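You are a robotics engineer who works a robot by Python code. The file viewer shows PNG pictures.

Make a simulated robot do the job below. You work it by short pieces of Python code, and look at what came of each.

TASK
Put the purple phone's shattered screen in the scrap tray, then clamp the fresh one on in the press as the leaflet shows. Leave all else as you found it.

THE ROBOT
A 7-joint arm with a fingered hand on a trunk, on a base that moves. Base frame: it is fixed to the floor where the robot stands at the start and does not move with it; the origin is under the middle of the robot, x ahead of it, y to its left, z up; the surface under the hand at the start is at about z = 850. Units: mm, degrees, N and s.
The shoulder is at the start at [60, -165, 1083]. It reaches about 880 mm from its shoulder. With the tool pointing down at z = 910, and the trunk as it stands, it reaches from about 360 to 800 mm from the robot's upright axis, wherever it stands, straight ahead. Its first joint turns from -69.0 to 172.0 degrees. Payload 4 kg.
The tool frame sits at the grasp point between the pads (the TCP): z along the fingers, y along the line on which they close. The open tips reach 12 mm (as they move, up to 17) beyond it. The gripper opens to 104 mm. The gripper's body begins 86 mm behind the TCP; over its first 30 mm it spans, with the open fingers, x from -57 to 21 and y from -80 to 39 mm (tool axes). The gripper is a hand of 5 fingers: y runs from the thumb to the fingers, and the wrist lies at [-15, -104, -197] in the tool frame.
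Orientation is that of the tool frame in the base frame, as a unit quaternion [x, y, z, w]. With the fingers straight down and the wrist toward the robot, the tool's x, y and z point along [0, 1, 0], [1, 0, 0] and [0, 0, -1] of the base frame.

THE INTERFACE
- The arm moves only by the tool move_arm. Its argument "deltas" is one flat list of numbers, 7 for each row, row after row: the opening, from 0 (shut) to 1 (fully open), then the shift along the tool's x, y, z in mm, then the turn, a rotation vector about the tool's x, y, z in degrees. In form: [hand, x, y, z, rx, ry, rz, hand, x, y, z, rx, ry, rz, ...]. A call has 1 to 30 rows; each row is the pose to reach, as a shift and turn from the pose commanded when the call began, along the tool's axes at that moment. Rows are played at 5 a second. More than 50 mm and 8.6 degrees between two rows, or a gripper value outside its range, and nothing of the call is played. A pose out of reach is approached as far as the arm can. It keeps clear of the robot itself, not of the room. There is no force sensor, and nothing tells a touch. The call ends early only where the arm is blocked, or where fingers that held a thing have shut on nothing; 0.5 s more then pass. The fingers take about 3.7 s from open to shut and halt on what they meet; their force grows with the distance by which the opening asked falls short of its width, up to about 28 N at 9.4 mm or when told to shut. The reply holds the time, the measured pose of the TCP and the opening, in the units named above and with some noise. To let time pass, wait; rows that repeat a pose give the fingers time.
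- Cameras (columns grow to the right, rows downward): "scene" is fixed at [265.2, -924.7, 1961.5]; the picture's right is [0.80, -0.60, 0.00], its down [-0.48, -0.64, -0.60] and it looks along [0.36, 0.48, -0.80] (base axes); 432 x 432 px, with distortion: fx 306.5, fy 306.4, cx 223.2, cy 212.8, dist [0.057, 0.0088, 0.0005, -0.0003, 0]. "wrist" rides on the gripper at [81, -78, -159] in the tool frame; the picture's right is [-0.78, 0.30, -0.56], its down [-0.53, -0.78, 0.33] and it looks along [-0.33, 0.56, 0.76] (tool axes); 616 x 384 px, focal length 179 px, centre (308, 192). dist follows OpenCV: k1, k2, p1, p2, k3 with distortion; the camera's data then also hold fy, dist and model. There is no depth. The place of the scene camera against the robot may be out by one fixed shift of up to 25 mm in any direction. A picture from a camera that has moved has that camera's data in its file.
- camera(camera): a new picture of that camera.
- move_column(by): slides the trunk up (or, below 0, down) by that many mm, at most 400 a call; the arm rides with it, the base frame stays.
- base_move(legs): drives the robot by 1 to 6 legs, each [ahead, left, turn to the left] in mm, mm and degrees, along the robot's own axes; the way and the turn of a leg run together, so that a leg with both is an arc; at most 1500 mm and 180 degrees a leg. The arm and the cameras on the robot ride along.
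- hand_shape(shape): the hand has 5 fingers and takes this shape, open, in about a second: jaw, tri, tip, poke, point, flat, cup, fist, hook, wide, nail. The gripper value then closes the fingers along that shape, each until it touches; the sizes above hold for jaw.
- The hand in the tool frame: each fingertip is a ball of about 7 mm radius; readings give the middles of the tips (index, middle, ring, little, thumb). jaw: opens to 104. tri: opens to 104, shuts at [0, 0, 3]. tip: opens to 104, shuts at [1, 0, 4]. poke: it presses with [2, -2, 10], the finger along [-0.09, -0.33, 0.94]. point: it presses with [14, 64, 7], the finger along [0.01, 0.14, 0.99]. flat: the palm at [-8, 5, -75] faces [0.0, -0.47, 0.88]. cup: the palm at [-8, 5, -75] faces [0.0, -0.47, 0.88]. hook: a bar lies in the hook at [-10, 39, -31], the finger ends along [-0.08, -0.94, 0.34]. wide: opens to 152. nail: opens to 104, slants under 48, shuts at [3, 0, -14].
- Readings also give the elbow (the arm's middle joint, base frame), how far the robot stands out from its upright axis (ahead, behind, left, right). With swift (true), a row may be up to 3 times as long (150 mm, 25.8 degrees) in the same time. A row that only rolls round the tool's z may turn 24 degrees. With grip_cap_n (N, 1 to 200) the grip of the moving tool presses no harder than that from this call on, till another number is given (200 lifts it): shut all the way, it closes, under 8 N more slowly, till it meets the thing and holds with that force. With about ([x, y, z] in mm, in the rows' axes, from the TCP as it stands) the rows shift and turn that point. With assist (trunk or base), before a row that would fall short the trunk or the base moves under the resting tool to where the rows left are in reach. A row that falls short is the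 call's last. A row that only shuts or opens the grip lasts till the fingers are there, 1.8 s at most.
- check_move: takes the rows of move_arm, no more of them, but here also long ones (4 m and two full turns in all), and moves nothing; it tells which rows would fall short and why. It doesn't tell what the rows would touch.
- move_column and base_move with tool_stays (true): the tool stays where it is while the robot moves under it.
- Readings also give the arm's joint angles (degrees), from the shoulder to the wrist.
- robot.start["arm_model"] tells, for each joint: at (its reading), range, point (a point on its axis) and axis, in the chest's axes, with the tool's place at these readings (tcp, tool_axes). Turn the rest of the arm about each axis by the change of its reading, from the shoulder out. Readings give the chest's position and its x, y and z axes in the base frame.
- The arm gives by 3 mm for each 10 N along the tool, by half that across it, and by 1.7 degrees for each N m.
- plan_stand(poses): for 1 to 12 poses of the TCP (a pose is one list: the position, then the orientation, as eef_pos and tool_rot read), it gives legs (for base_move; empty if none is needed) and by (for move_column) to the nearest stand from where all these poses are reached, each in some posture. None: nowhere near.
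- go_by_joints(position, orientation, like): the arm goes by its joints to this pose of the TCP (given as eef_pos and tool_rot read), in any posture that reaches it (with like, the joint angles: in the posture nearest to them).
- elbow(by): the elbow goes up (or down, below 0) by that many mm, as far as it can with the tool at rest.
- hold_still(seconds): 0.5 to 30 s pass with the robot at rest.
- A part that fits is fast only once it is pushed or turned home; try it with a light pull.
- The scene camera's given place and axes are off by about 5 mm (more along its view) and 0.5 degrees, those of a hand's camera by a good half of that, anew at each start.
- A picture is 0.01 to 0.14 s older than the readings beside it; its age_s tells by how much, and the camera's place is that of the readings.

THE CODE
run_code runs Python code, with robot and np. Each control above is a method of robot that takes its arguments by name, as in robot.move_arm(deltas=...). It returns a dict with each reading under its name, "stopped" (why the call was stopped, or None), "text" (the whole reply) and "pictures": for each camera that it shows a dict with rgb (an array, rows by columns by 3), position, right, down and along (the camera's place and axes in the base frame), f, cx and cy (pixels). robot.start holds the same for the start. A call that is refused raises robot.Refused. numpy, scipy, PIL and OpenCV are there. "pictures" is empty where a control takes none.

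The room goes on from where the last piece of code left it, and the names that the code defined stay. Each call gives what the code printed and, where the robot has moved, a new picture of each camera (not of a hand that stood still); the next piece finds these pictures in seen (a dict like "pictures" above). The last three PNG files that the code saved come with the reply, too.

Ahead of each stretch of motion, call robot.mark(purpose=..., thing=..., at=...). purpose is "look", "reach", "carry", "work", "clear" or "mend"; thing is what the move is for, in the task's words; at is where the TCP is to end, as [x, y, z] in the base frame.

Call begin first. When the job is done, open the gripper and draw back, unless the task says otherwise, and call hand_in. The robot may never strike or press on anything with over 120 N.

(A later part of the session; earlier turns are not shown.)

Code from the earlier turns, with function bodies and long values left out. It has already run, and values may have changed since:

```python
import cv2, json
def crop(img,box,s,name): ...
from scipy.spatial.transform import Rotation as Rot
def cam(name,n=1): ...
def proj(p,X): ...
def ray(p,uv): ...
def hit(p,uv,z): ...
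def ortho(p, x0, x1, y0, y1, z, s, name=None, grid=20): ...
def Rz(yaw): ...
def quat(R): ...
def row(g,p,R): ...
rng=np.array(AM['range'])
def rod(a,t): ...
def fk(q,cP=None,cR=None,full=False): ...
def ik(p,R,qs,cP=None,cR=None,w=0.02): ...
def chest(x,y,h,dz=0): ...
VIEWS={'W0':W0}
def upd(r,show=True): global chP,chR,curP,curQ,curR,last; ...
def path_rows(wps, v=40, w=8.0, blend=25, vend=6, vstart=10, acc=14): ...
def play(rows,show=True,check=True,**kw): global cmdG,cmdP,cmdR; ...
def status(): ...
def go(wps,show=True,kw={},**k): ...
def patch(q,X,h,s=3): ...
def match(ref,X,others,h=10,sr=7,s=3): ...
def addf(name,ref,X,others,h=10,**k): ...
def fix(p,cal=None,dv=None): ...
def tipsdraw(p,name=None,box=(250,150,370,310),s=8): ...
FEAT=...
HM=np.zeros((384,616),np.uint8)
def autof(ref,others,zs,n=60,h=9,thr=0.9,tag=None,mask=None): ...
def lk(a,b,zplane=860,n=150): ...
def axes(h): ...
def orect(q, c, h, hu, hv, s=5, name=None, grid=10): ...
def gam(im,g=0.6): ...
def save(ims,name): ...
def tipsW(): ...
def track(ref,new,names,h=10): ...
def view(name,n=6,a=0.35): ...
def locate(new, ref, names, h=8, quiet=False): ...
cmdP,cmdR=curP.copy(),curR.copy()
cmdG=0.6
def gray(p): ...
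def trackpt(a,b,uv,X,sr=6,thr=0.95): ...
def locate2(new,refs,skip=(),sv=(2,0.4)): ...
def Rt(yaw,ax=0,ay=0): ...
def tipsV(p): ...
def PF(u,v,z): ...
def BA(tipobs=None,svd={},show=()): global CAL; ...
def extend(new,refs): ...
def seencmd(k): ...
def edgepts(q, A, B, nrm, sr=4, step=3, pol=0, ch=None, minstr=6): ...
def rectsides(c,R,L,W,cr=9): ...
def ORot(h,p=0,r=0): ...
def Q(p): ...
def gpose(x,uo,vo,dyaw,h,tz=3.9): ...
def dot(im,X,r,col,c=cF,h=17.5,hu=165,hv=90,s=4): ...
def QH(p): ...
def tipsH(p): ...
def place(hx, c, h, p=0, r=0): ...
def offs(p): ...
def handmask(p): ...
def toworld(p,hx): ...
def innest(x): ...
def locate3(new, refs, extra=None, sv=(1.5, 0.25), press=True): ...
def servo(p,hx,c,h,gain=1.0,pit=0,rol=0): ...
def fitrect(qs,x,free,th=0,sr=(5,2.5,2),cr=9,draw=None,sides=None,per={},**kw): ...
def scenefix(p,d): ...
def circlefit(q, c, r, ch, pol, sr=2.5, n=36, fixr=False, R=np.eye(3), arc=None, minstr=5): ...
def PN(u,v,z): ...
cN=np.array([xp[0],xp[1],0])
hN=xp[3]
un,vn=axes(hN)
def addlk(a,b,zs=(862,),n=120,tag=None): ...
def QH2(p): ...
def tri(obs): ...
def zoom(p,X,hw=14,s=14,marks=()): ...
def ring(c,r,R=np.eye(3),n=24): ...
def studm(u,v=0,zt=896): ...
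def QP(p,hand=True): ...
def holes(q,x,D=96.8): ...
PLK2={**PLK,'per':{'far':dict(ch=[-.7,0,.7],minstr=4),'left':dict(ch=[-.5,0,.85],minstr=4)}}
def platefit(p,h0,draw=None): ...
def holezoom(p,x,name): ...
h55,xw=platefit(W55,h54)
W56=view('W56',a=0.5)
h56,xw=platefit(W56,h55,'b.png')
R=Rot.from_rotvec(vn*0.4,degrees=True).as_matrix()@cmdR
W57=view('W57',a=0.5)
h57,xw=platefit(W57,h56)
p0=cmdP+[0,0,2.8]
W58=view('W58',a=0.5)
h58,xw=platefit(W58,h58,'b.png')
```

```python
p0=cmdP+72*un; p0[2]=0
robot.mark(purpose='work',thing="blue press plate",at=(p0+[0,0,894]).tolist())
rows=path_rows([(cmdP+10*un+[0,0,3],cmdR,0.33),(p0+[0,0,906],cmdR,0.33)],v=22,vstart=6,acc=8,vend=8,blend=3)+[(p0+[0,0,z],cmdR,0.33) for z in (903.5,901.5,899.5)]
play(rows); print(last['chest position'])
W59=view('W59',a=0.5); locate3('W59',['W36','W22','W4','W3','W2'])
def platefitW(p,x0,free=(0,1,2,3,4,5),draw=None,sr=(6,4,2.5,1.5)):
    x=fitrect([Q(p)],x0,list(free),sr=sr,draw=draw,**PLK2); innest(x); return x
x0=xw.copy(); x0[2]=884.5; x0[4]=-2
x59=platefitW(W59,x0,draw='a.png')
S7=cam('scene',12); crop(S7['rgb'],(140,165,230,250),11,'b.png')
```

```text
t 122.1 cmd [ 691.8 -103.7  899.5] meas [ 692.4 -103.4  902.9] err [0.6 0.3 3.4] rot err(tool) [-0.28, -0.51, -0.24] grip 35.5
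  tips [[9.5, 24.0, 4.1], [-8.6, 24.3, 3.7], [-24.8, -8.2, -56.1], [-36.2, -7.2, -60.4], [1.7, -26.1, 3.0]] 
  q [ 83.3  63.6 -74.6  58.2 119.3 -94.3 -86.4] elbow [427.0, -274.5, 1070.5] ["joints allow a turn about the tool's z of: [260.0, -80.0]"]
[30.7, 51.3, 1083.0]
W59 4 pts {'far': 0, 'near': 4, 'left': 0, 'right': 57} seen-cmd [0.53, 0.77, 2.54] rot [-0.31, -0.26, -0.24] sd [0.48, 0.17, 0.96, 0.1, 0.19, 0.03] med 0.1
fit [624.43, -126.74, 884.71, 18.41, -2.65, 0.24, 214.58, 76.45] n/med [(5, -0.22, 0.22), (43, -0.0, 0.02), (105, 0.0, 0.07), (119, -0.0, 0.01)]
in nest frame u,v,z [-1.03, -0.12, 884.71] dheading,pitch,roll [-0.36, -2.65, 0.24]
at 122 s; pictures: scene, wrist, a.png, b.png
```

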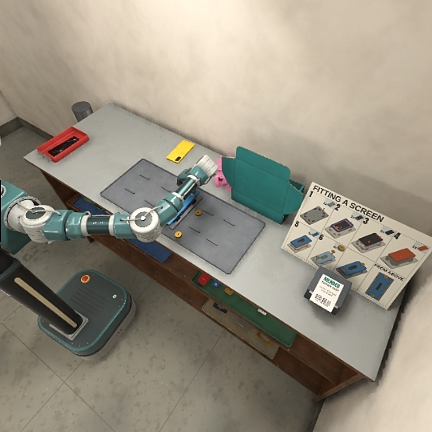

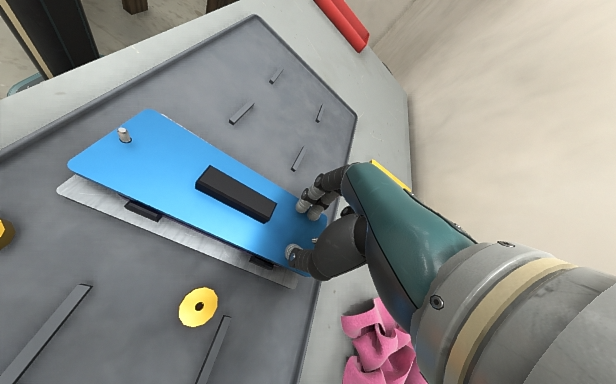

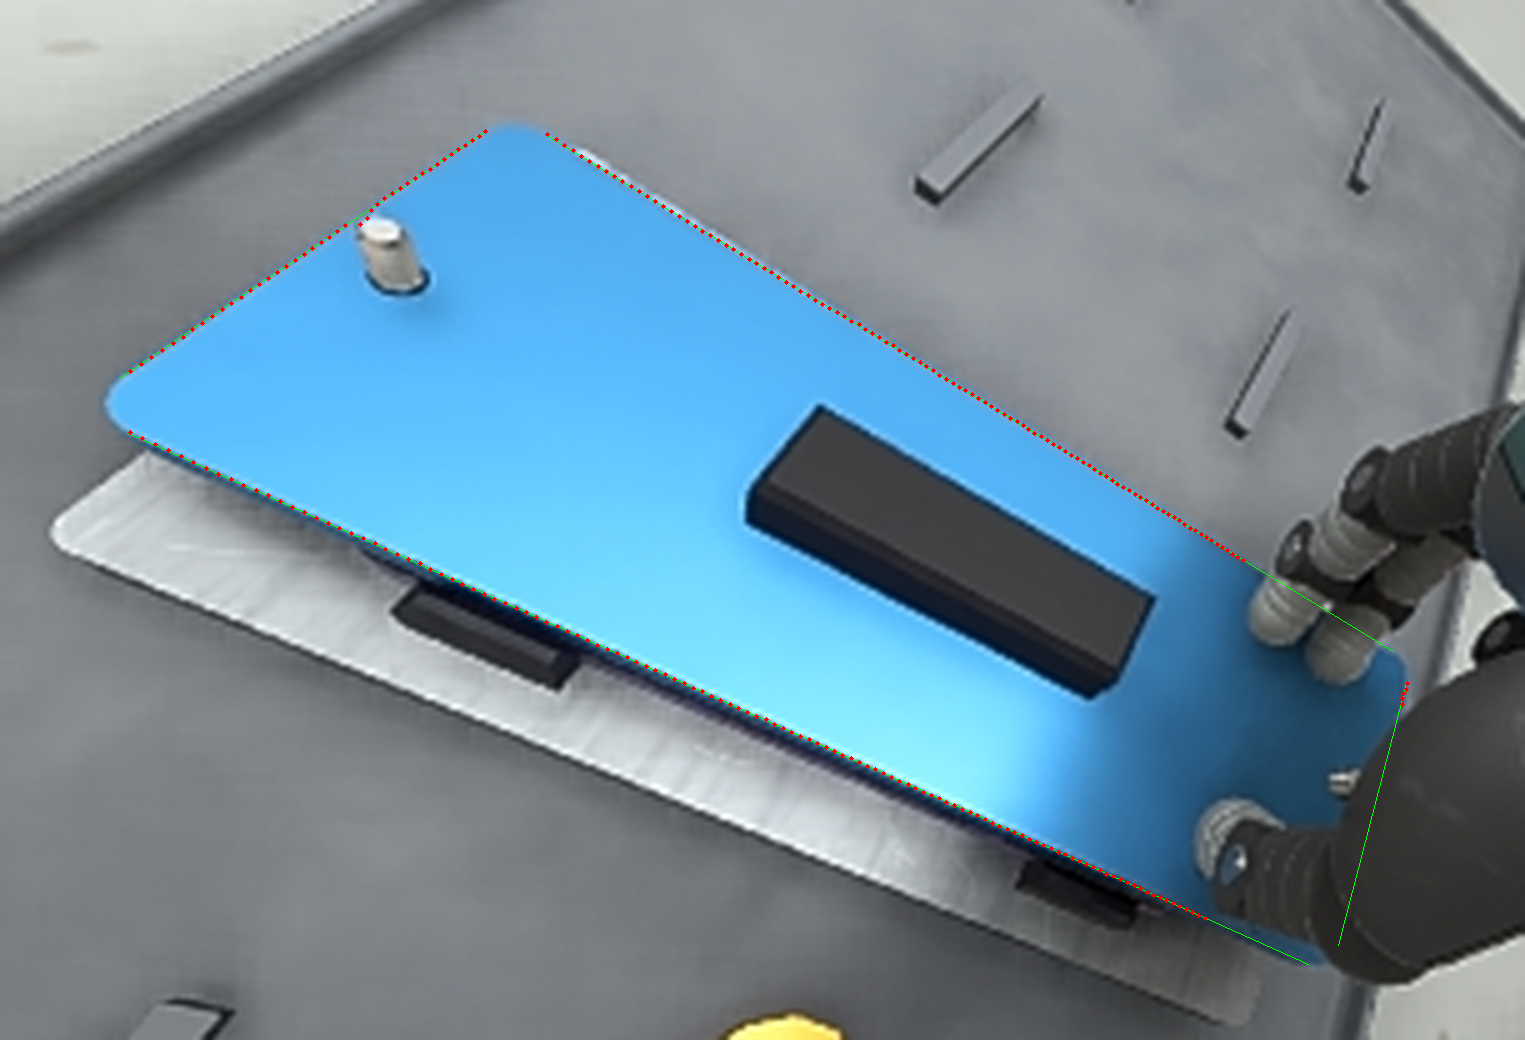

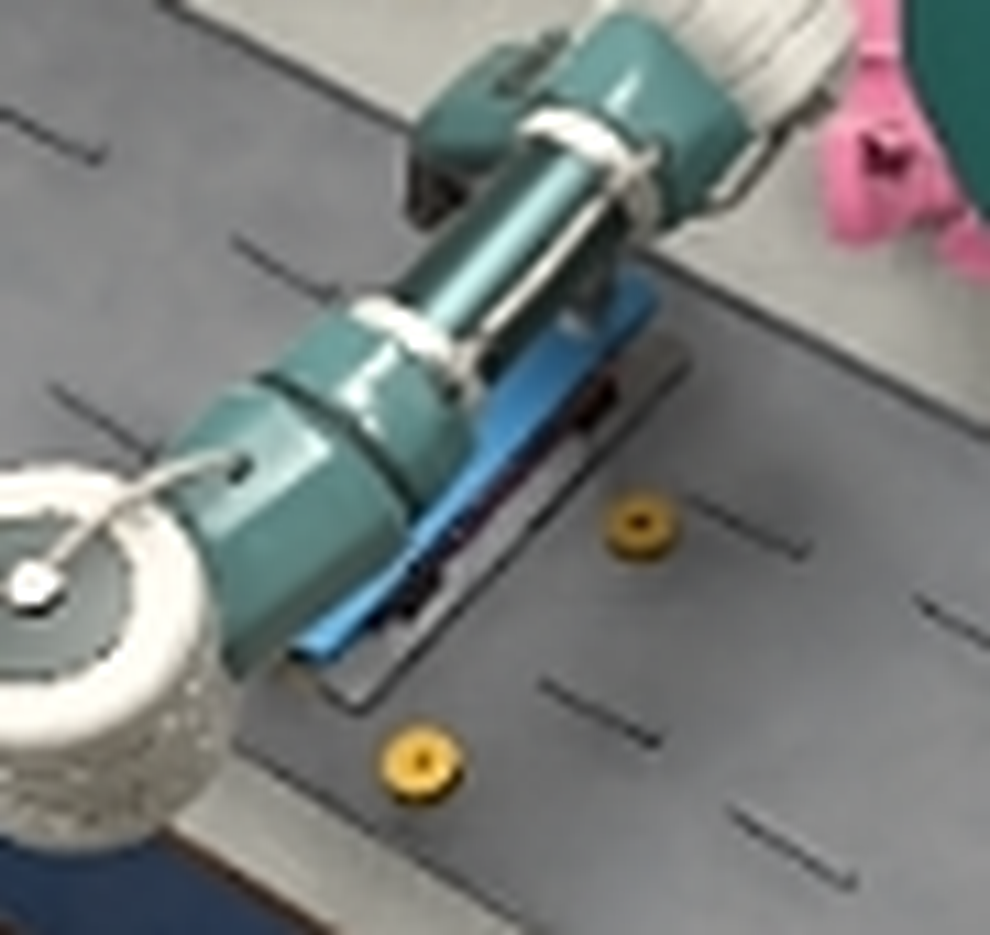

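```python
import inspect
status()
print(cmdP, cmdG)
r=robot.camera(camera='wrist'); 
from PIL import Image
Image.fromarray(r['pictures']['wrist']['rgb']).resize((1232,768),Image.LANCZOS).save('w.png')
r=robot.camera(camera='scene'); 
Image.fromarray(r['pictures']['scene']['rgb']).resize((1296,1296),Image.LANCZOS).save('s.png')
```

```text
t 122.1 cmd [ 691.8 -103.7  899.5] meas [ 692.4 -103.4  902.9] err [0.6 0.3 3.4] rot err(tool) [-0.28, -0.51, -0.24] grip 35.5
  tips [[9.5, 24.0, 4.1], [-8.6, 24.3, 3.7], [-24.8, -8.2, -56.1], [-36.2, -7.2, -60.4], [1.7, -26.1, 3.0]] 
  q [ 83.3  63.6 -74.6  58.2 119.3 -94.3 -86.4] elbow [427.0, -274.5, 1070.5] ["joints allow a turn about the tool's z of: [260.0, -80.0]"]
[ 691.8 -103.7  899.5] 0.33
at 122 s; pictures: w.png, s.png
```

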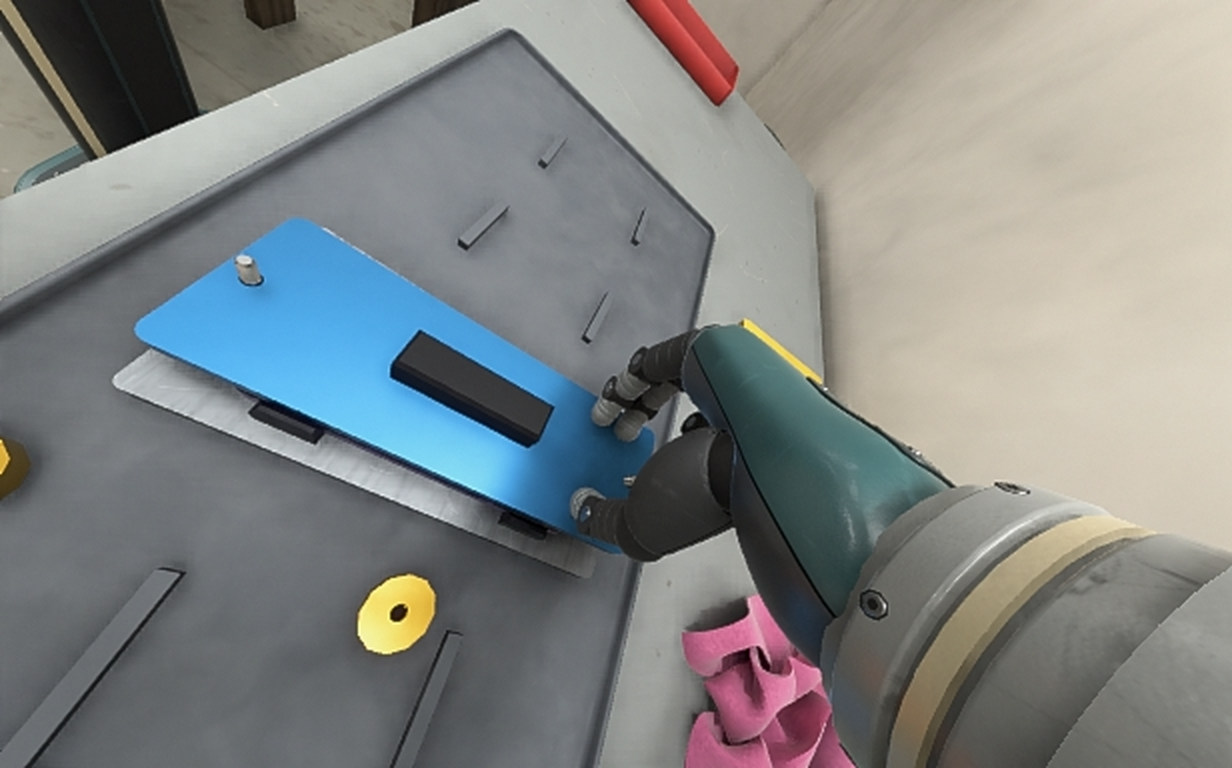

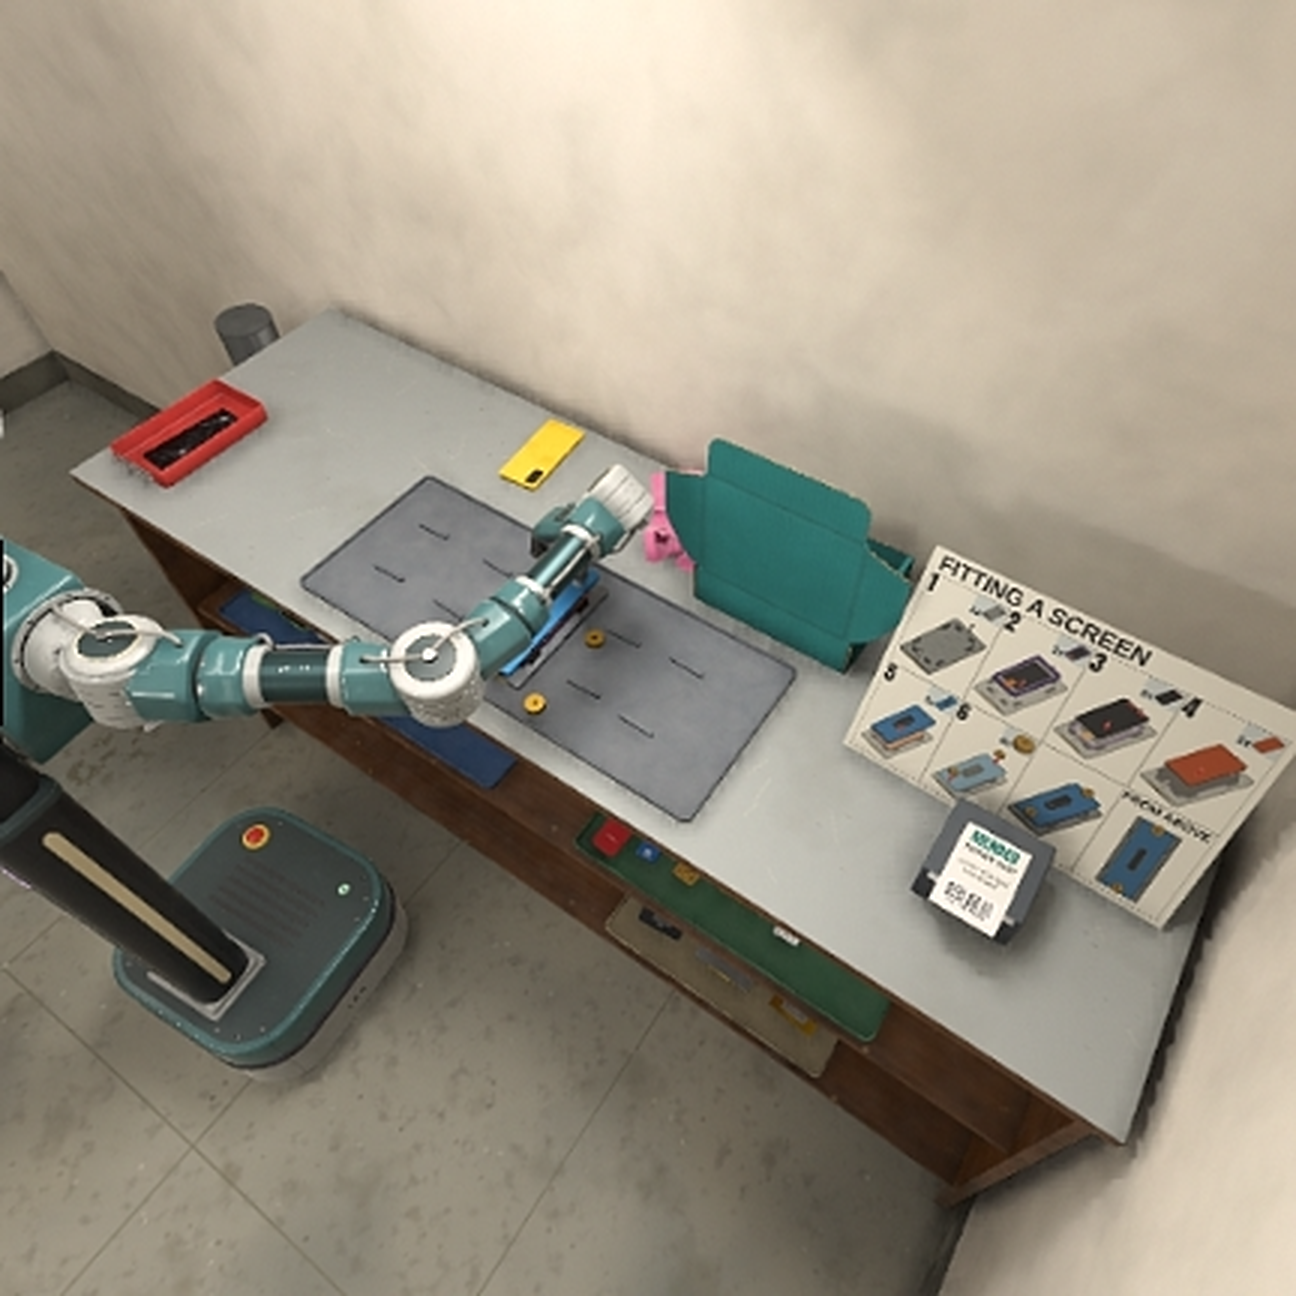

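```python
print(list(VIEWS.keys()))
rows=[]
for n,p in VIEWS.items():
    try:
        q=fix(p)
    except Exception as e: continue
    for s in (1,-1):
        X=PN(s*96.85,0,882); uv=proj(q,X); d=(X-q['position'])@q['along']
        if d>0 and 10<uv[0]<606 and 10<uv[1]<374:
            L=np.linalg.norm(proj(q,X+[0,0,10])-proj(q,X-[0,0,10]))
            rows.append((round(L,1),n,s,uv.round()))
rows.sort(key=lambda r:-r[0]); print(rows[:30])
```

```text
['W0', 'W1', 'W2', 'W3', 'W4', 'W5', 'W6', 'W7', 'W8', 'W9', 'W10', 'W11', 'W12', 'W13', 'W14', 'W15', 'W16', 'W17', 'W18', 'W19', 'W20', 'W21', 'W22', 'W23', 'W24', 'W25', 'W26', 'W27', 'W28', 'W29', 'W30', 'W31', 'W32', 'W33', 'W34', 'W35', 'W36', 'W37', 'W38', 'W39', 'W40', 'W41', 'W42', 'W43', 'W44', 'W45', 'W46', 'W47', 'W48', 'W49', 'W50', 'W51', 'W52', 'W53', 'W54', 'W55', 'W56', 'W57', 'W58', 'W59']
[(np.float64(31.0), 'W50', 1, array([66., 28.])), (np.float64(30.9), 'W51', 1, array([65., 30.])), (np.float64(26.7), 'W4', -1, array([ 65., 372.])), (np.float64(26.5), 'W52', 1, array([74., 47.])), (np.float64(25.2), 'W7', -1, array([ 70., 359.])), (np.float64(25.0), 'W49', 1, array([75., 53.])), (np.float64(20.6), 'W41', 1, array([198.,  13.])), (np.float64(20.4), 'W42', 1, array([203.,  18.])), (np.float64(20.1), 'W8', -1, array([ 83., 351.])), (np.float64(20.1), 'W37', -1, array([ 40., 154.])), (np.float64(19.6), 'W43', 1, array([213.,  20.])), (np.float64(19.5), 'W44', 1, array([213.,  21.])), (np.float64(18.7), 'W3', -1, array([ 91., 359.])), (np.float64(18.4), 'W15', 1, array([433., 360.])), (np.float64(18.3), 'W38', 1, array([205.,  22.])), (np.float64(18.0), 'W45', 1, array([211.,  31.])), (np.float64(16.9), 'W16', 1, array([422., 356.])), (np.float64(16.7), 'W22', -1, array([ 93., 353.])), (np.float64(14.8),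 'W17', 1, array([428., 311.])), (np.float64(14.8), 'W18', 1, array([428., 311.])), (np.float64(14.6), 'W59', -1, array([126., 139.])), (np.float64(13.7), 'W19', 1, array([418., 310.])), (np.float64(13.6), 'W36', 1, array([369., 266.])), (np.float64(13.5), 'W27', 1, array([366., 262.])), (np.float64(13.5), 'W28', 1, array([368., 263.])), (np.float64(13.5), 'W35', 1, array([368., 266.])), (np.float64(13.5), 'W37', 1, array([196.,  57.])), (np.float64(13.4), 'W34', 1, array([367., 265.])), (np.float64(13.3), 'W47', 1, array([366., 265.])), (np.float64(13.3), 'W48', 1, array([366., 265.]))]
at 122 s; pictures: none, as the robot has not moved
```

```python
def sideview(p,X,hw=12,z0=856,z1=904,s=16,ticks=True):
    q=fix(p); d=np.array(X,float)-q['position']; d[2]=0; d/=np.linalg.norm(d); rt=np.cross(d,[0,0,1.])
    A,Z=np.meshgrid(np.arange(-hw*s,hw*s)/s,np.arange(z1*s,z0*s,-1)/s)
    W=np.array([X[0],X[1],0])+A[...,None]*rt+Z[...,None]*np.array([0,0,1.])
    uv=proj(q,W).astype(np.float32); im=cv2.remap(p['rgb'],uv[...,0],uv[...,1],cv2.INTER_CUBIC)
    el=np.degrees(np.arctan2(q['position'][2]-X[2],np.linalg.norm((q['position']-X)[:2])))
    if ticks:
        for z in range(int(np.ceil(z0/5)*5),int(z1),5):
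            y=int((z1-z)*s); cv2.line(im,(0,y),(12,y),(255,0,0),1); cv2.putText(im,str(z),(14,y+4),0,0.4,(255,0,0),1)
        for a in (-3,0,3):
            x=int((a+hw)*s); cv2.line(im,(x,0),(x,14),(255,0,0),1); cv2.line(im,(x,im.shape[0]-14),(x,im.shape[0]),(255,0,0),1)
        cv2.putText(im,'el %d'%el,(im.shape[1]-60,14),0,0.5,(255,0,0),1)
    return im
save([sideview(VIEWS[n],PN(s*96.85,0,882)) for n,s in [('W50',1),('W4',-1),('W41',1),('W37',-1)]],'a.png')
save([sideview(VIEWS[n],PN(s*96.85,0,882)) for n,s in [('W58',1),('W58',-1),('W59',1),('W59',-1)]],'b.png')
```

```text
at 122 s; pictures: a.png, b.png
```

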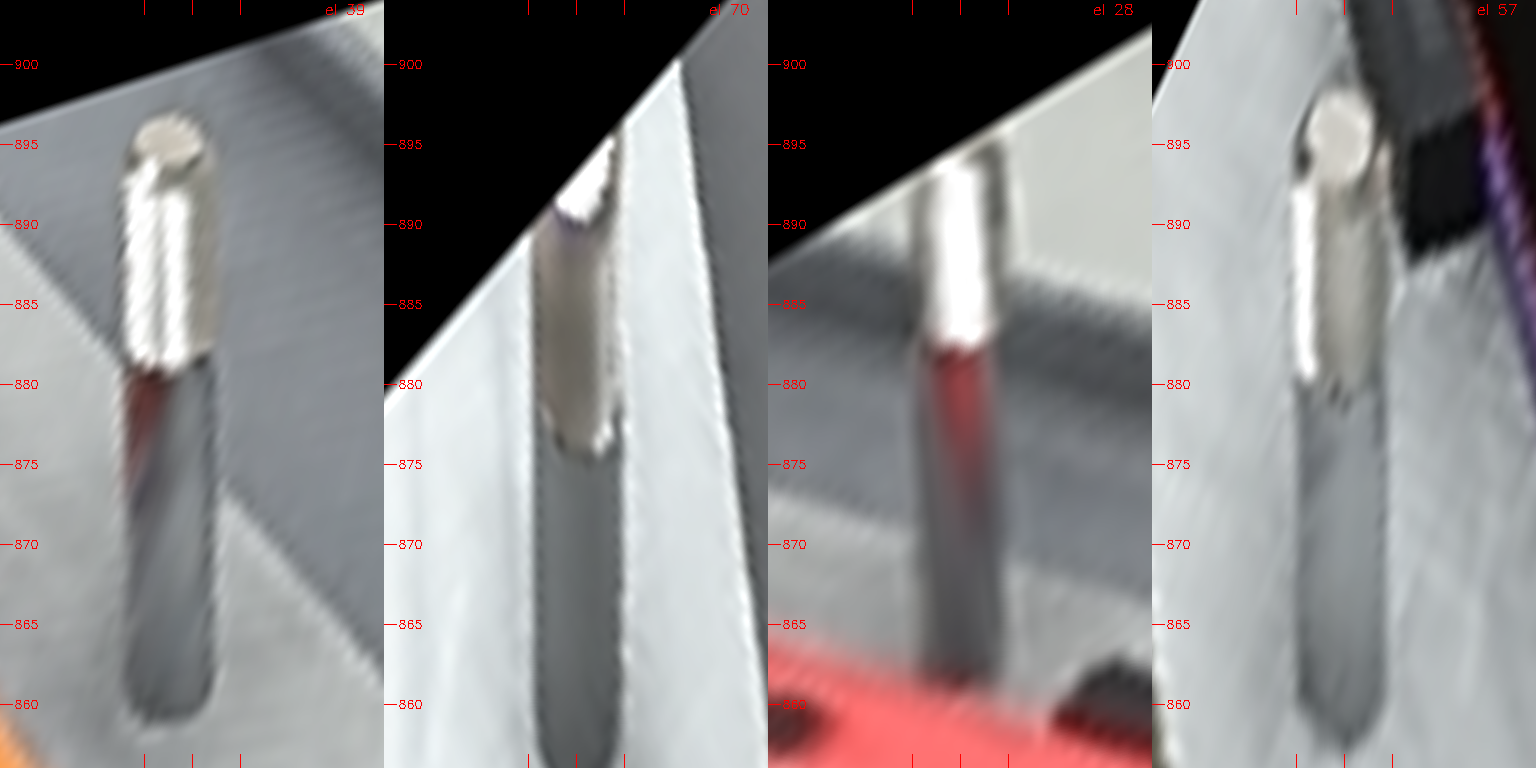

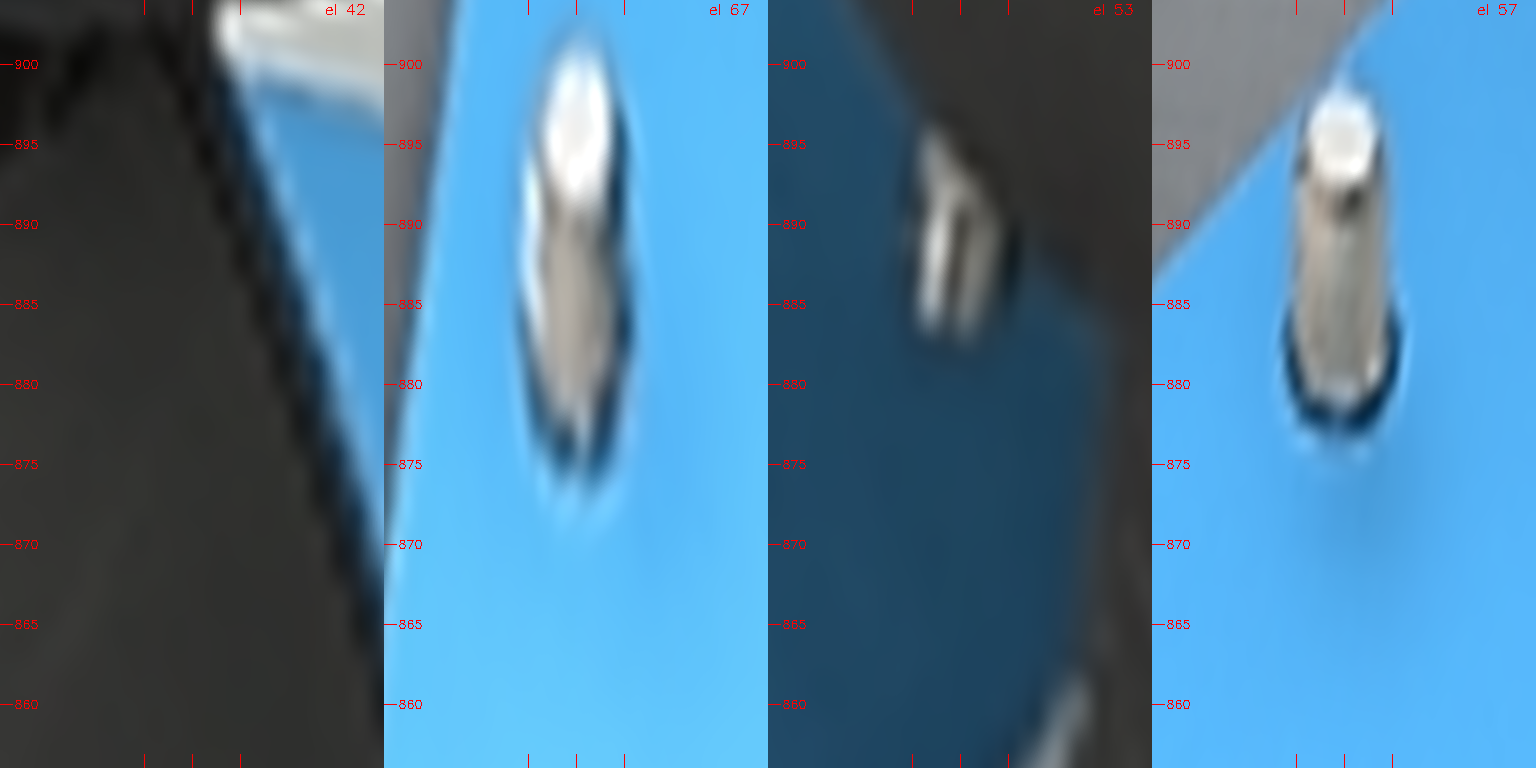

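```python
tgt=cmdP-2.0*un+2.0*vn+[0,0,-0.5]
robot.mark(purpose='work',thing='blue press plate',at=tgt.round(1).tolist())
go([(tgt,cmdR,cmdG)],v=1.0,vstart=1,vend=1)
p=view('W60',a=0.8); locate3('W60',['W36','W22','W4','W3','W2'])
x60=platefitW(p,x59); innest(x59)
save([sideview(VIEWS[n],PN(s*96.85,0,882)) for n,s in [('W59',1),('W60',1),('W59',-1),('W60',-1)]],'b.png')
```

```text
t 123.4 cmd [ 689.2 -102.4  899. ] meas [ 690.2 -104.2  898. ] err [ 1.  -1.8 -1. ] rot err(tool) [-0.09, -0.24, -0.24] grip 34.9
  tips [[9.5, 24.0, 4.1], [-8.1, 24.3, 4.1], [-24.8, -8.2, -56.1], [-36.2, -7.2, -60.4], [0.2, -25.2, 2.7]] 
  q [ 82.7  64.1 -74.6  59.5 119.3 -93.7 -85.9] elbow [421.9, -276.7, 1068.4] ["joints allow a turn about the tool's z of: [260.0, -80.0]"]
W60 4 pts {'far': 2, 'near': 4, 'left': 0, 'right': 58} seen-cmd [1.21, 0.05, 0.07] rot [-0.04, -0.33, -0.16] sd [0.29, 0.13, 0.3, 0.06, 0.18, 0.03] med 0.04
fit [625.39, -126.36, 882.26, 18.6, 0.04, -0.02, 214.58, 76.45] n/med [(4, -0.3, 0.3), (43, -0.0, 0.01), (104, 0.0, 0.01), (124, -0.01, 0.02)]
in nest frame u,v,z [-0.0, -0.07, 882.26] dheading,pitch,roll [-0.18, 0.04, -0.02]
in nest frame u,v,z [-1.03, -0.12, 884.71] dheading,pitch,roll [-0.36, -2.65, 0.24]
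at 123 s; pictures: scene, wrist, b.png
```

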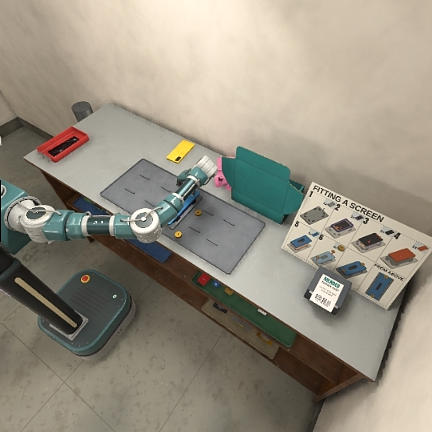

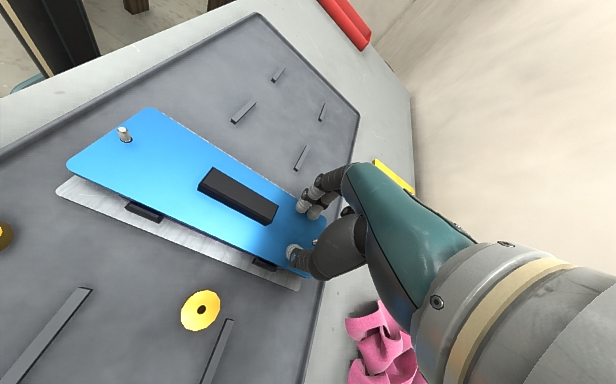

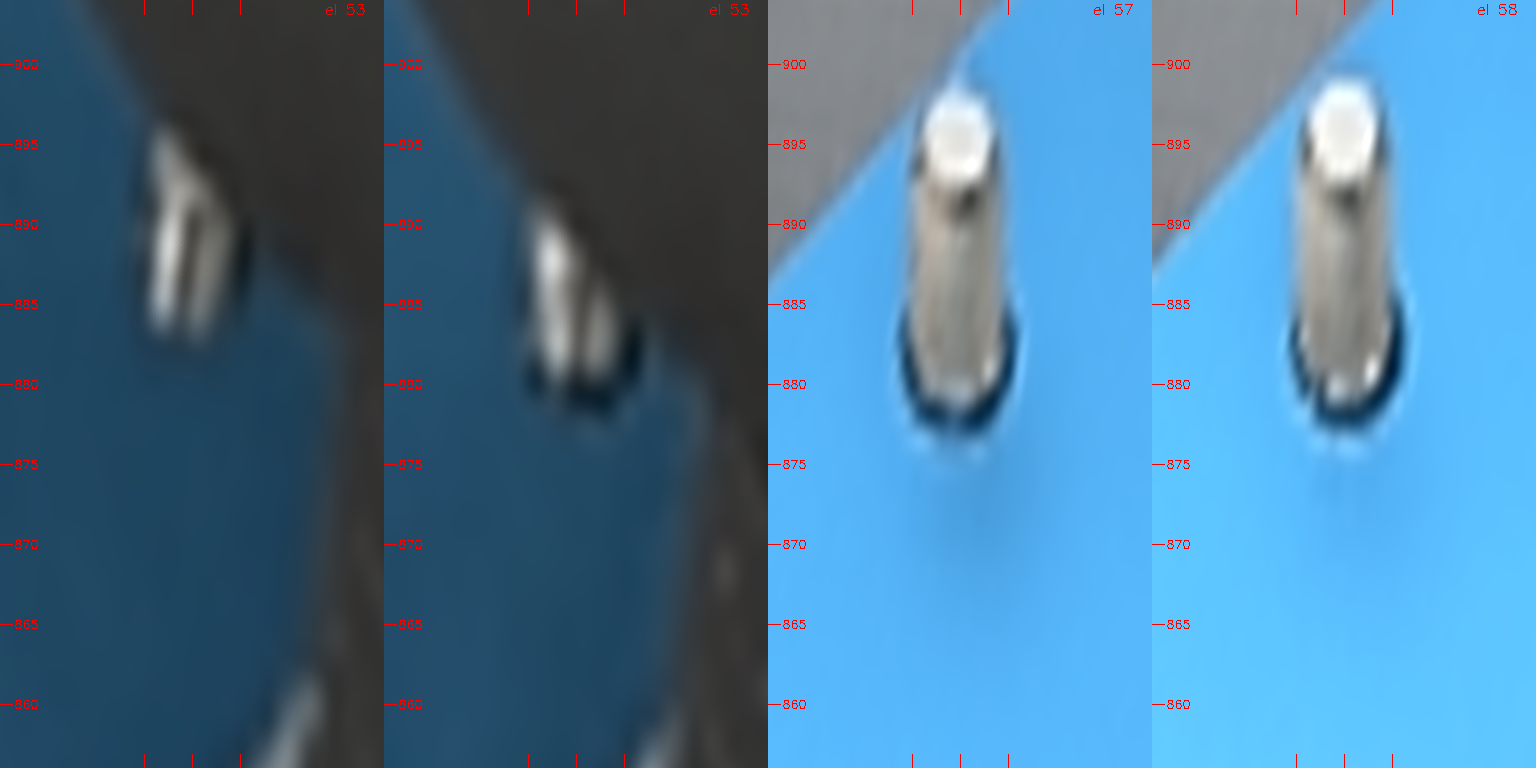

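```python
sc=cam('scene',24)
crop(sc['rgb'],(300,235,375,290),16,'a.png')
q=Q(VIEWS['W60'])
print(FEAT['nutA'][0],FEAT['nutB'][0])
cA=circlefit(q,FEAT['nutA'][0],3.15,[.6,.6,0],1,2.5); print(cA)
oA=circlefit(q,cA[0],13.8,[.6,.6,0],-1,2.5,n=72); print(oA)
save([orect(q,cA[0],hN,40,40,9),zoom(VIEWS['W60'],cA[0],36,10)],'b.png')
print((cA[0]-cN)@un,(cA[0]-cN)@vn,(FEAT['nutB'][0]-cN)@un,(FEAT['nutB'][0]-cN)@vn)
rows=[]
for n,p in VIEWS.items():
    q=fix(p)
    for s in ('nutA','nutB'):
        X=FEAT[s][0]; uv=proj(q,X); d=(X-q['position'])@q['along']
        if d>0 and 20<uv[0]<596 and 20<uv[1]<364 and not HM[int(uv[1]),int(uv[0])]:
            L=np.linalg.norm(proj(q,X+[0,0,10])-proj(q,X-[0,0,10]))
            rows.append((round(L,1),n,s,uv.round()))
rows.sort(key=lambda r:-r[0]); print(rows[:12])
save([sideview(VIEWS[n],FEAT[s][0],20,835,885,10) for _,n,s,_ in rows[:8:2]],'c.png')
```

```text
[ 674.3 -204.9  865.5] [ 544.8 -248.8  866. ]
(array([ 674. , -205.1,  865.5]), np.float64(3.0916697822882693), 36, 0.09575942132551418)
(array([ 674. , -205.2,  865.5]), np.float64(13.945781887717903), 72, 0.10892058275198302)
20.69334838190618 -90.30684884402316 -115.72834738896681 -90.03694335118479
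[(np.float64(13.6), 'W40', 'nutA', array([248., 106.])), (np.float64(13.5), 'W41', 'nutA', array([239., 117.])), (np.float64(13.3), 'W39', 'nutA', array([249., 107.])), (np.float64(13.0), 'W42', 'nutA', array([242., 123.])), (np.float64(12.9), 'W43', 'nutA', array([248., 121.])), (np.float64(12.9), 'W44', 'nutA', array([248., 122.])), (np.float64(12.7), 'W34', 'nutB', array([ 91., 270.])), (np.float64(12.6), 'W28', 'nutA', array([284., 334.])), (np.float64(12.6), 'W35', 'nutB', array([ 92., 271.])), (np.float64(12.5), 'W36', 'nutB', array([ 93., 273.])), (np.float64(12.5), 'W47', 'nutA', array([282., 337.])), (np.float64(12.5), 'W48', 'nutA', array([282., 338.]))]
at 123 s; pictures: a.png, b.png, c.png
```

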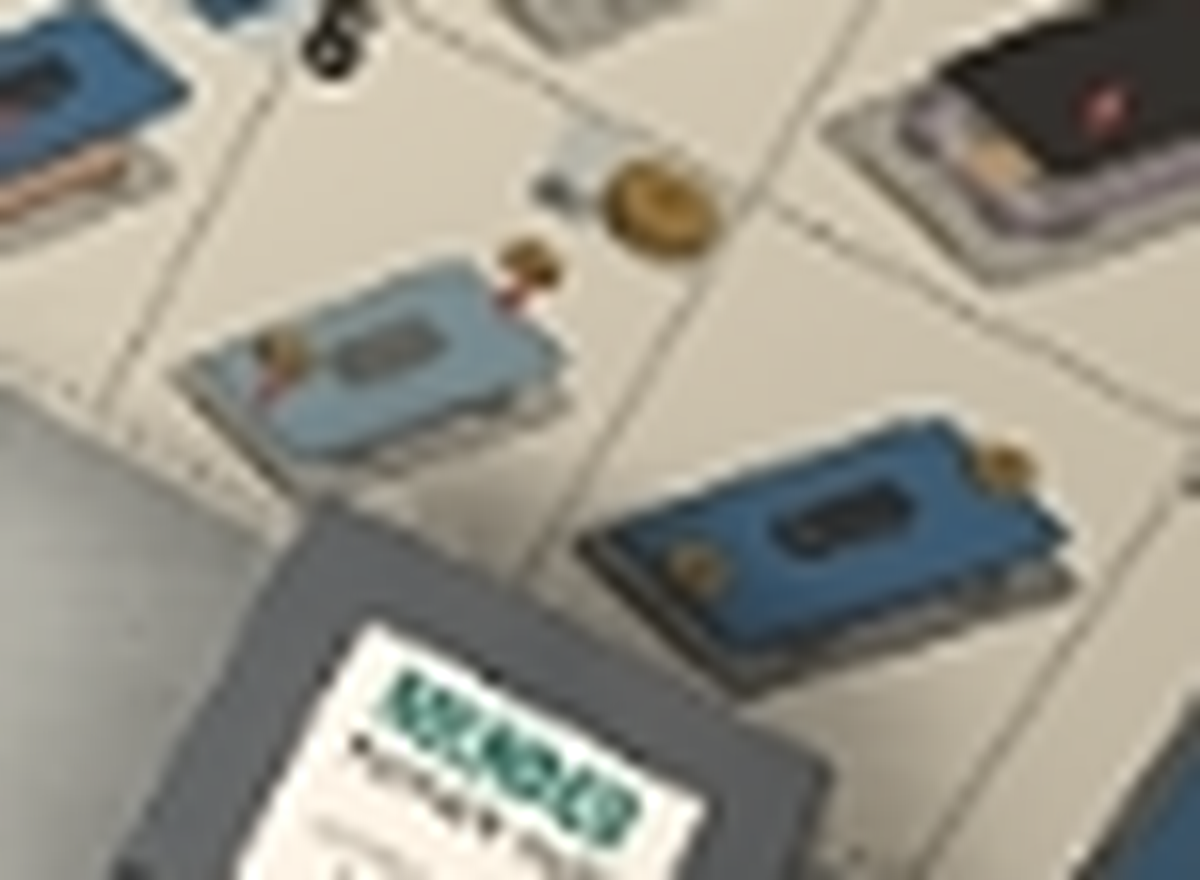

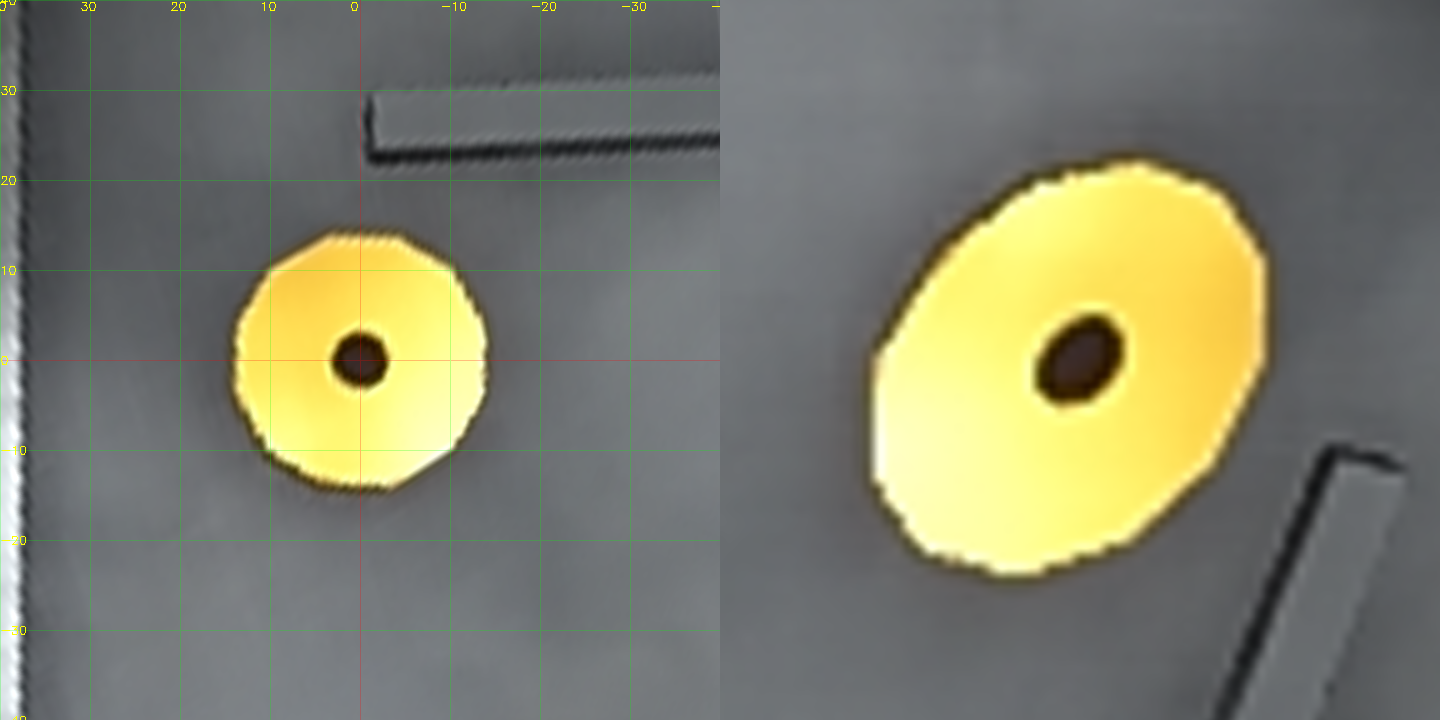

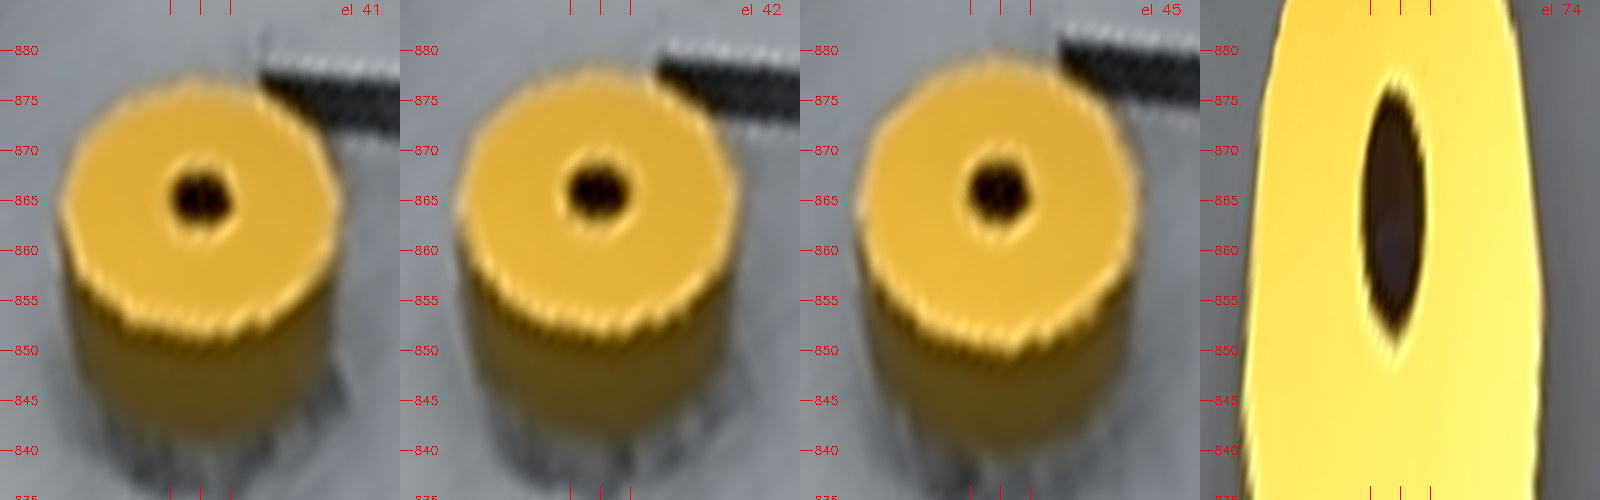

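```python
for s in ('nutA','nutB'):
    R_=[]
    for n,p in VIEWS.items():
        if 'dv' not in p: continue
        q=Q(p); X=FEAT[s][0]; uv=proj(q,X); d=(X-q['position'])@q['along']
        if d>0 and 15<uv[0]<600 and 15<uv[1]<368 and not q['HM'][int(uv[1]),int(uv[0])]:
            c=circlefit(q,X,3.15,[.6,.6,0],1,2.5)
            if c[2]>=30 and abs(c[1]-3.1)<0.4:
                dd=c[0]-q['position']; R_.append((n,q['position'],dd/np.linalg.norm(dd)))
    A=sum(np.eye(3)-np.outer(d,d) for _,o,d in R_); b=sum((np.eye(3)-np.outer(d,d))@o for _,o,d in R_); X=np.linalg.solve(A,b)
    print(s,X.round(2).tolist(),[(n,round(float(np.linalg.norm((np.eye(3)-np.outer(d,d))@(X-o))),2)) for n,o,d in R_])
    globals()['X'+s]=X
ims=[]
for n in ('W40','W41','W44'):
    p=VIEWS[n]; q=Q(p); c=circlefit(q,XnutA,3.15,[.6,.6,0],1,2.5)[0]
    ims.append(zoom(p,c-[0,0,5],18,14,[(ring(c,14.1),(255,0,0)),(ring(c-[0,0,10],14.1),(0,255,0)),(ring(c-[0,0,13],14.1),(0,255,255))]))
save(ims,'a.png')
```

```text
nutA [673.69, -205.2, 866.69] [('W25', 0.16), ('W26', 0.66), ('W27', 0.59), ('W28', 0.19), ('W33', 0.13), ('W34', 0.6), ('W35', 0.57), ('W36', 0.24), ('W37', 0.2), ('W38', 0.07), ('W39', 0.25), ('W41', 0.25), ('W42', 0.19), ('W43', 0.16), ('W46', 0.09), ('W47', 0.17), ('W48', 0.1), ('W49', 0.1), ('W51', 0.31), ('W53', 0.1), ('W54', 0.15), ('W55', 0.07), ('W56', 0.13), ('W57', 0.05), ('W58', 0.03), ('W59', 0.71), ('W60', 0.14)]
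nutB [544.93, -248.83, 866.28] [('W25', 0.1), ('W26', 0.69), ('W27', 0.67), ('W28', 0.18), ('W33', 0.08), ('W34', 0.65), ('W35', 0.66), ('W36', 0.15), ('W37', 0.17), ('W38', 0.16), ('W39', 0.2), ('W41', 0.19), ('W42', 0.15), ('W43', 0.2), ('W46', 0.18), ('W47', 0.13), ('W48', 0.13), ('W53', 0.14), ('W54', 0.19), ('W55', 0.15), ('W56', 0.16), ('W57', 0.13), ('W58', 0.13)]
at 123 s; pictures: a.png
```

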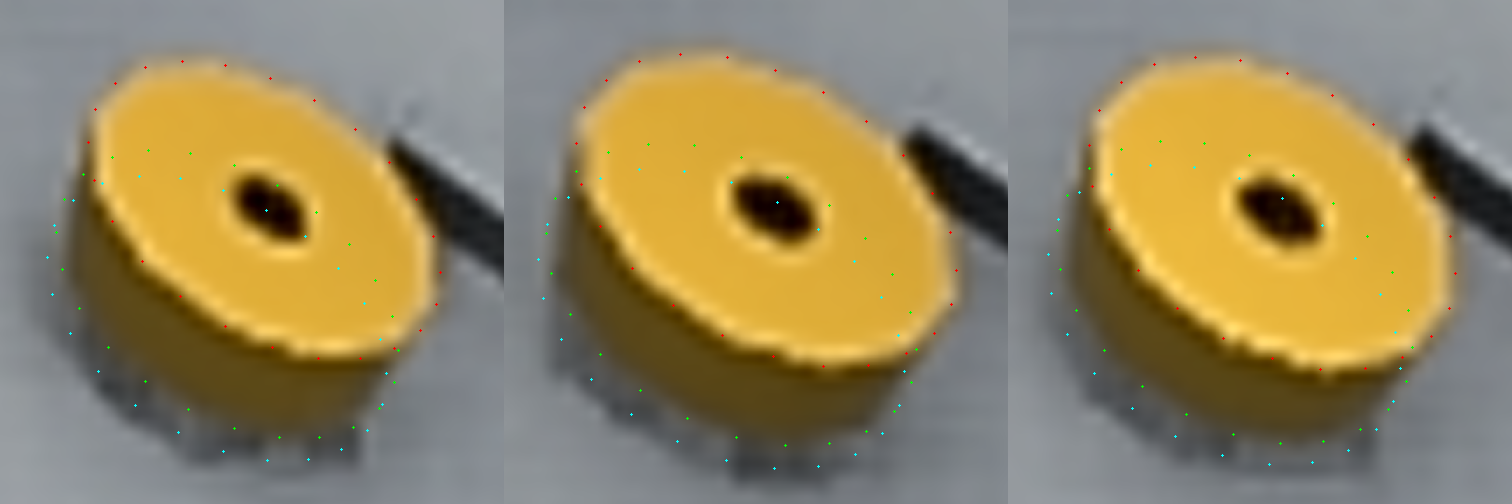

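```python
print(rng.tolist())
for s in (1,-1):
    q=curQ.copy(); print('stud',s)
    for y in range(110,-161,-10):
        q,e=ik(PN(s*96.85,0,903),Rz(y),q); p_,R_,pts=fk(q,full=True)
        if y%20==10 or e>0.5: print(y,q.round(0),round(e,1),'wrist uvz',np.round([(pts[5]-cN)@un,(pts[5]-cN)@vn,pts[5][2]]),'elbow',pts[3].round())
for s in (1,-1):
    d=sum([row(0.33,PN(s*96.85,0,908),Rz(y)) for y in range(109,-171,-20)],[])
    print(robot.check_move(deltas=d)['text'])
```

```text
[[-66.0, 170.0], [-23.0, 147.0], [-147.0, 147.0], [2.0, 144.0], [-164.0, 164.0], [-115.0, 115.0], [-172.0, 172.0]]
stud 1
110 [ 86.  55. -76.  44. 117. -99. -93.] 0.0 wrist uvz [ 114. -104. 1100.] elbow [ 451. -235. 1072.]
90 [ 83.  64. -75.  59. 118. -84. -72.] 0.0 wrist uvz [  77. -104. 1100.] elbow [ 423. -279. 1069.]
70 [ 83.  71. -76.  71. 113. -70. -49.] 0.0 wrist uvz [  43.  -91. 1100.] elbow [ 397. -311. 1071.]
50 [ 83.  75. -78.  82. 101. -60. -22.] 0.0 wrist uvz [  15.  -67. 1100.] elbow [ 377. -330. 1075.]
30 [ 84.  77. -80.  91.  83. -58.   9.] 0.0 wrist uvz [  -3.  -35. 1100.] elbow [ 368. -338. 1077.]
10 [ 85.  77. -81.  96.  67. -64.  38.] 0.0 wrist uvz [  -9.    1. 1100.] elbow [ 373. -334. 1077.]
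-10 [ 85.  73. -81.  98.  57. -76.  62.] 0.0 wrist uvz [  -2.   37. 1100.] elbow [ 388. -320. 1076.]
-30 [ 86.  68. -82.  96.  52. -89.  81.] 0.0 wrist uvz [  17.   69. 1100.] elbow [ 409. -297. 1075.]
-50 [  86.   62.  -82.   91.   51. -102.   98.] 0.0 wrist uvz [  45.   92. 1100.] elbow [ 431. -268. 1074.]
-70 [  86.   55.  -81.   82.   53. -112.  112.] 0.0 wrist uvz [  80.  104. 1100.] elbow [ 450. -236. 1072.]
-90 [  95.   50.  -96.   71.   66. -115.  130.] 0.0 wrist uvz [ 116.  104. 1100.] elbow [ 464. -206. 1102.]
-110 [ 101.   43. -110.   59.   83. -115.  144.] 0.0 wrist uvz [ 151.   91. 1100.] elbow [ 474. -171. 1129.]
-130 [ 104.   36. -124.   44.  101. -115.  154.] 0.0 wrist uvz [ 178.   67. 1100.] elbow [ 481. -132. 1141.]
-150 [ 104.   28. -147.   29.  130. -115.  162.] 2.6 wrist uvz [ 194.   36. 1100.] elbow [ 485.  -92. 1141.]
-160 [ 104.   30. -147.   29.  135. -115.  171.] 10.7 wrist uvz [ 189.   21. 1101.] elbow [ 485. -101. 1141.]
stud -1
110 [ 80.  93. -78.  97. 127. -87. -82.] 0.0 wrist uvz [ -80. -104. 1100.] elbow [ 293. -386. 1086.]
90 [ 80.  99. -78. 104. 125. -74. -65.] 0.0 wrist uvz [-116. -104. 1100.] elbow [ 259. -399. 1093.]
70 [ 79. 105. -78. 111. 118. -62. -45.] 0.0 wrist uvz [-151.  -91. 1100.] elbow [ 227. -408. 1100.]
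50 [ 76. 109. -77. 119. 105. -53. -19.] 0.0 wrist uvz [-178.  -67. 1100.] elbow [ 203. -412. 1109.]
30 [ 74. 111. -75. 126.  87. -51.  13.] 0.0 wrist uvz [-196.  -35. 1100.] elbow [ 193. -413. 1115.]
10 [ 75. 109. -74. 132.  69. -59.  45.] 0.0 wrist uvz [-202.    1. 1100.] elbow [ 202. -412. 1113.]
-10 [ 75. 104. -73. 135.  59. -75.  71.] 0.0 wrist uvz [-196.   37. 1100.] elbow [ 231. -407. 1105.]
-30 [ 75.  96. -72. 135.  56. -93.  92.] 0.0 wrist uvz [-177.   69. 1100.] elbow [ 273. -394. 1094.]
-50 [ -6. 108.   0. 132.  67. -91. 120.] 0.1 wrist uvz [-149.   92. 1100.] elbow [ 310. -359. 1188.]
-70 [-21. 116.  11. 126.  79. -94. 139.] 0.0 wrist uvz [-114.  104. 1100.] elbow [ 340. -324. 1221.]
-90 [-28. 121.  16. 119.  91. -97. 154.] 0.0 wrist uvz [ -77.  104. 1100.] elbow [ 361. -298. 1234.]
-110 [-33. 124.  18. 111. 103. -99. 167.] 0.0 wrist uvz [ -43.   91. 1100.] elbow [ 375. -281. 1237.]
-130 [-32. 138.   4. 104. 123. -88. 172.] 0.0 wrist uvz [ -15.   67. 1100.] elbow [ 380. -222. 1288.]
-150 [-34. 147.  -7.  96. 144. -84. 172.] 8.1 wrist uvz [   4.   27. 1101.] elbow [ 387. -177. 1307.]
-160 [-35. 147. -11.  92. 151. -85. 172.] 21.2 wrist uvz [   9.   -4. 1100.] elbow [ 391. -176. 1303.]
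would fall short: row 11, 12, 13, 14 (row 11: joint 3, 5, 6 at its end (1 is at the shoulder); short by 2.0 mm and 125.0 degrees; another posture of the arm reaches the last pose; with assist the robot looks for a place from which the rows are in reach)
fingertips at the last pose, as now bent (base frame): [[701.0, -115.0, 904.0], [693.0, -100.0, 904.0], [712.0, -70.0, 964.0], [707.0, -60.0, 969.0], [739.0, -83.0, 905.0]]
would fall short: row 11, 12, 13 (row 11: joint 6, 7 at its end (1 is at the shoulder); short by 2.0 mm and 44.0 degrees; another posture of the arm reaches the last pose; with assist the robot looks for a place from which the rows are in reach)
fingertips at the last pose, as now bent (base frame): [[518.0, -177.0, 903.0], [509.0, -162.0, 903.0], [529.0, -132.0, 963.0], [523.0, -123.0, 968.0], [556.0, -146.0, 904.0]]
at 123 s; pictures: scene, wrist
```

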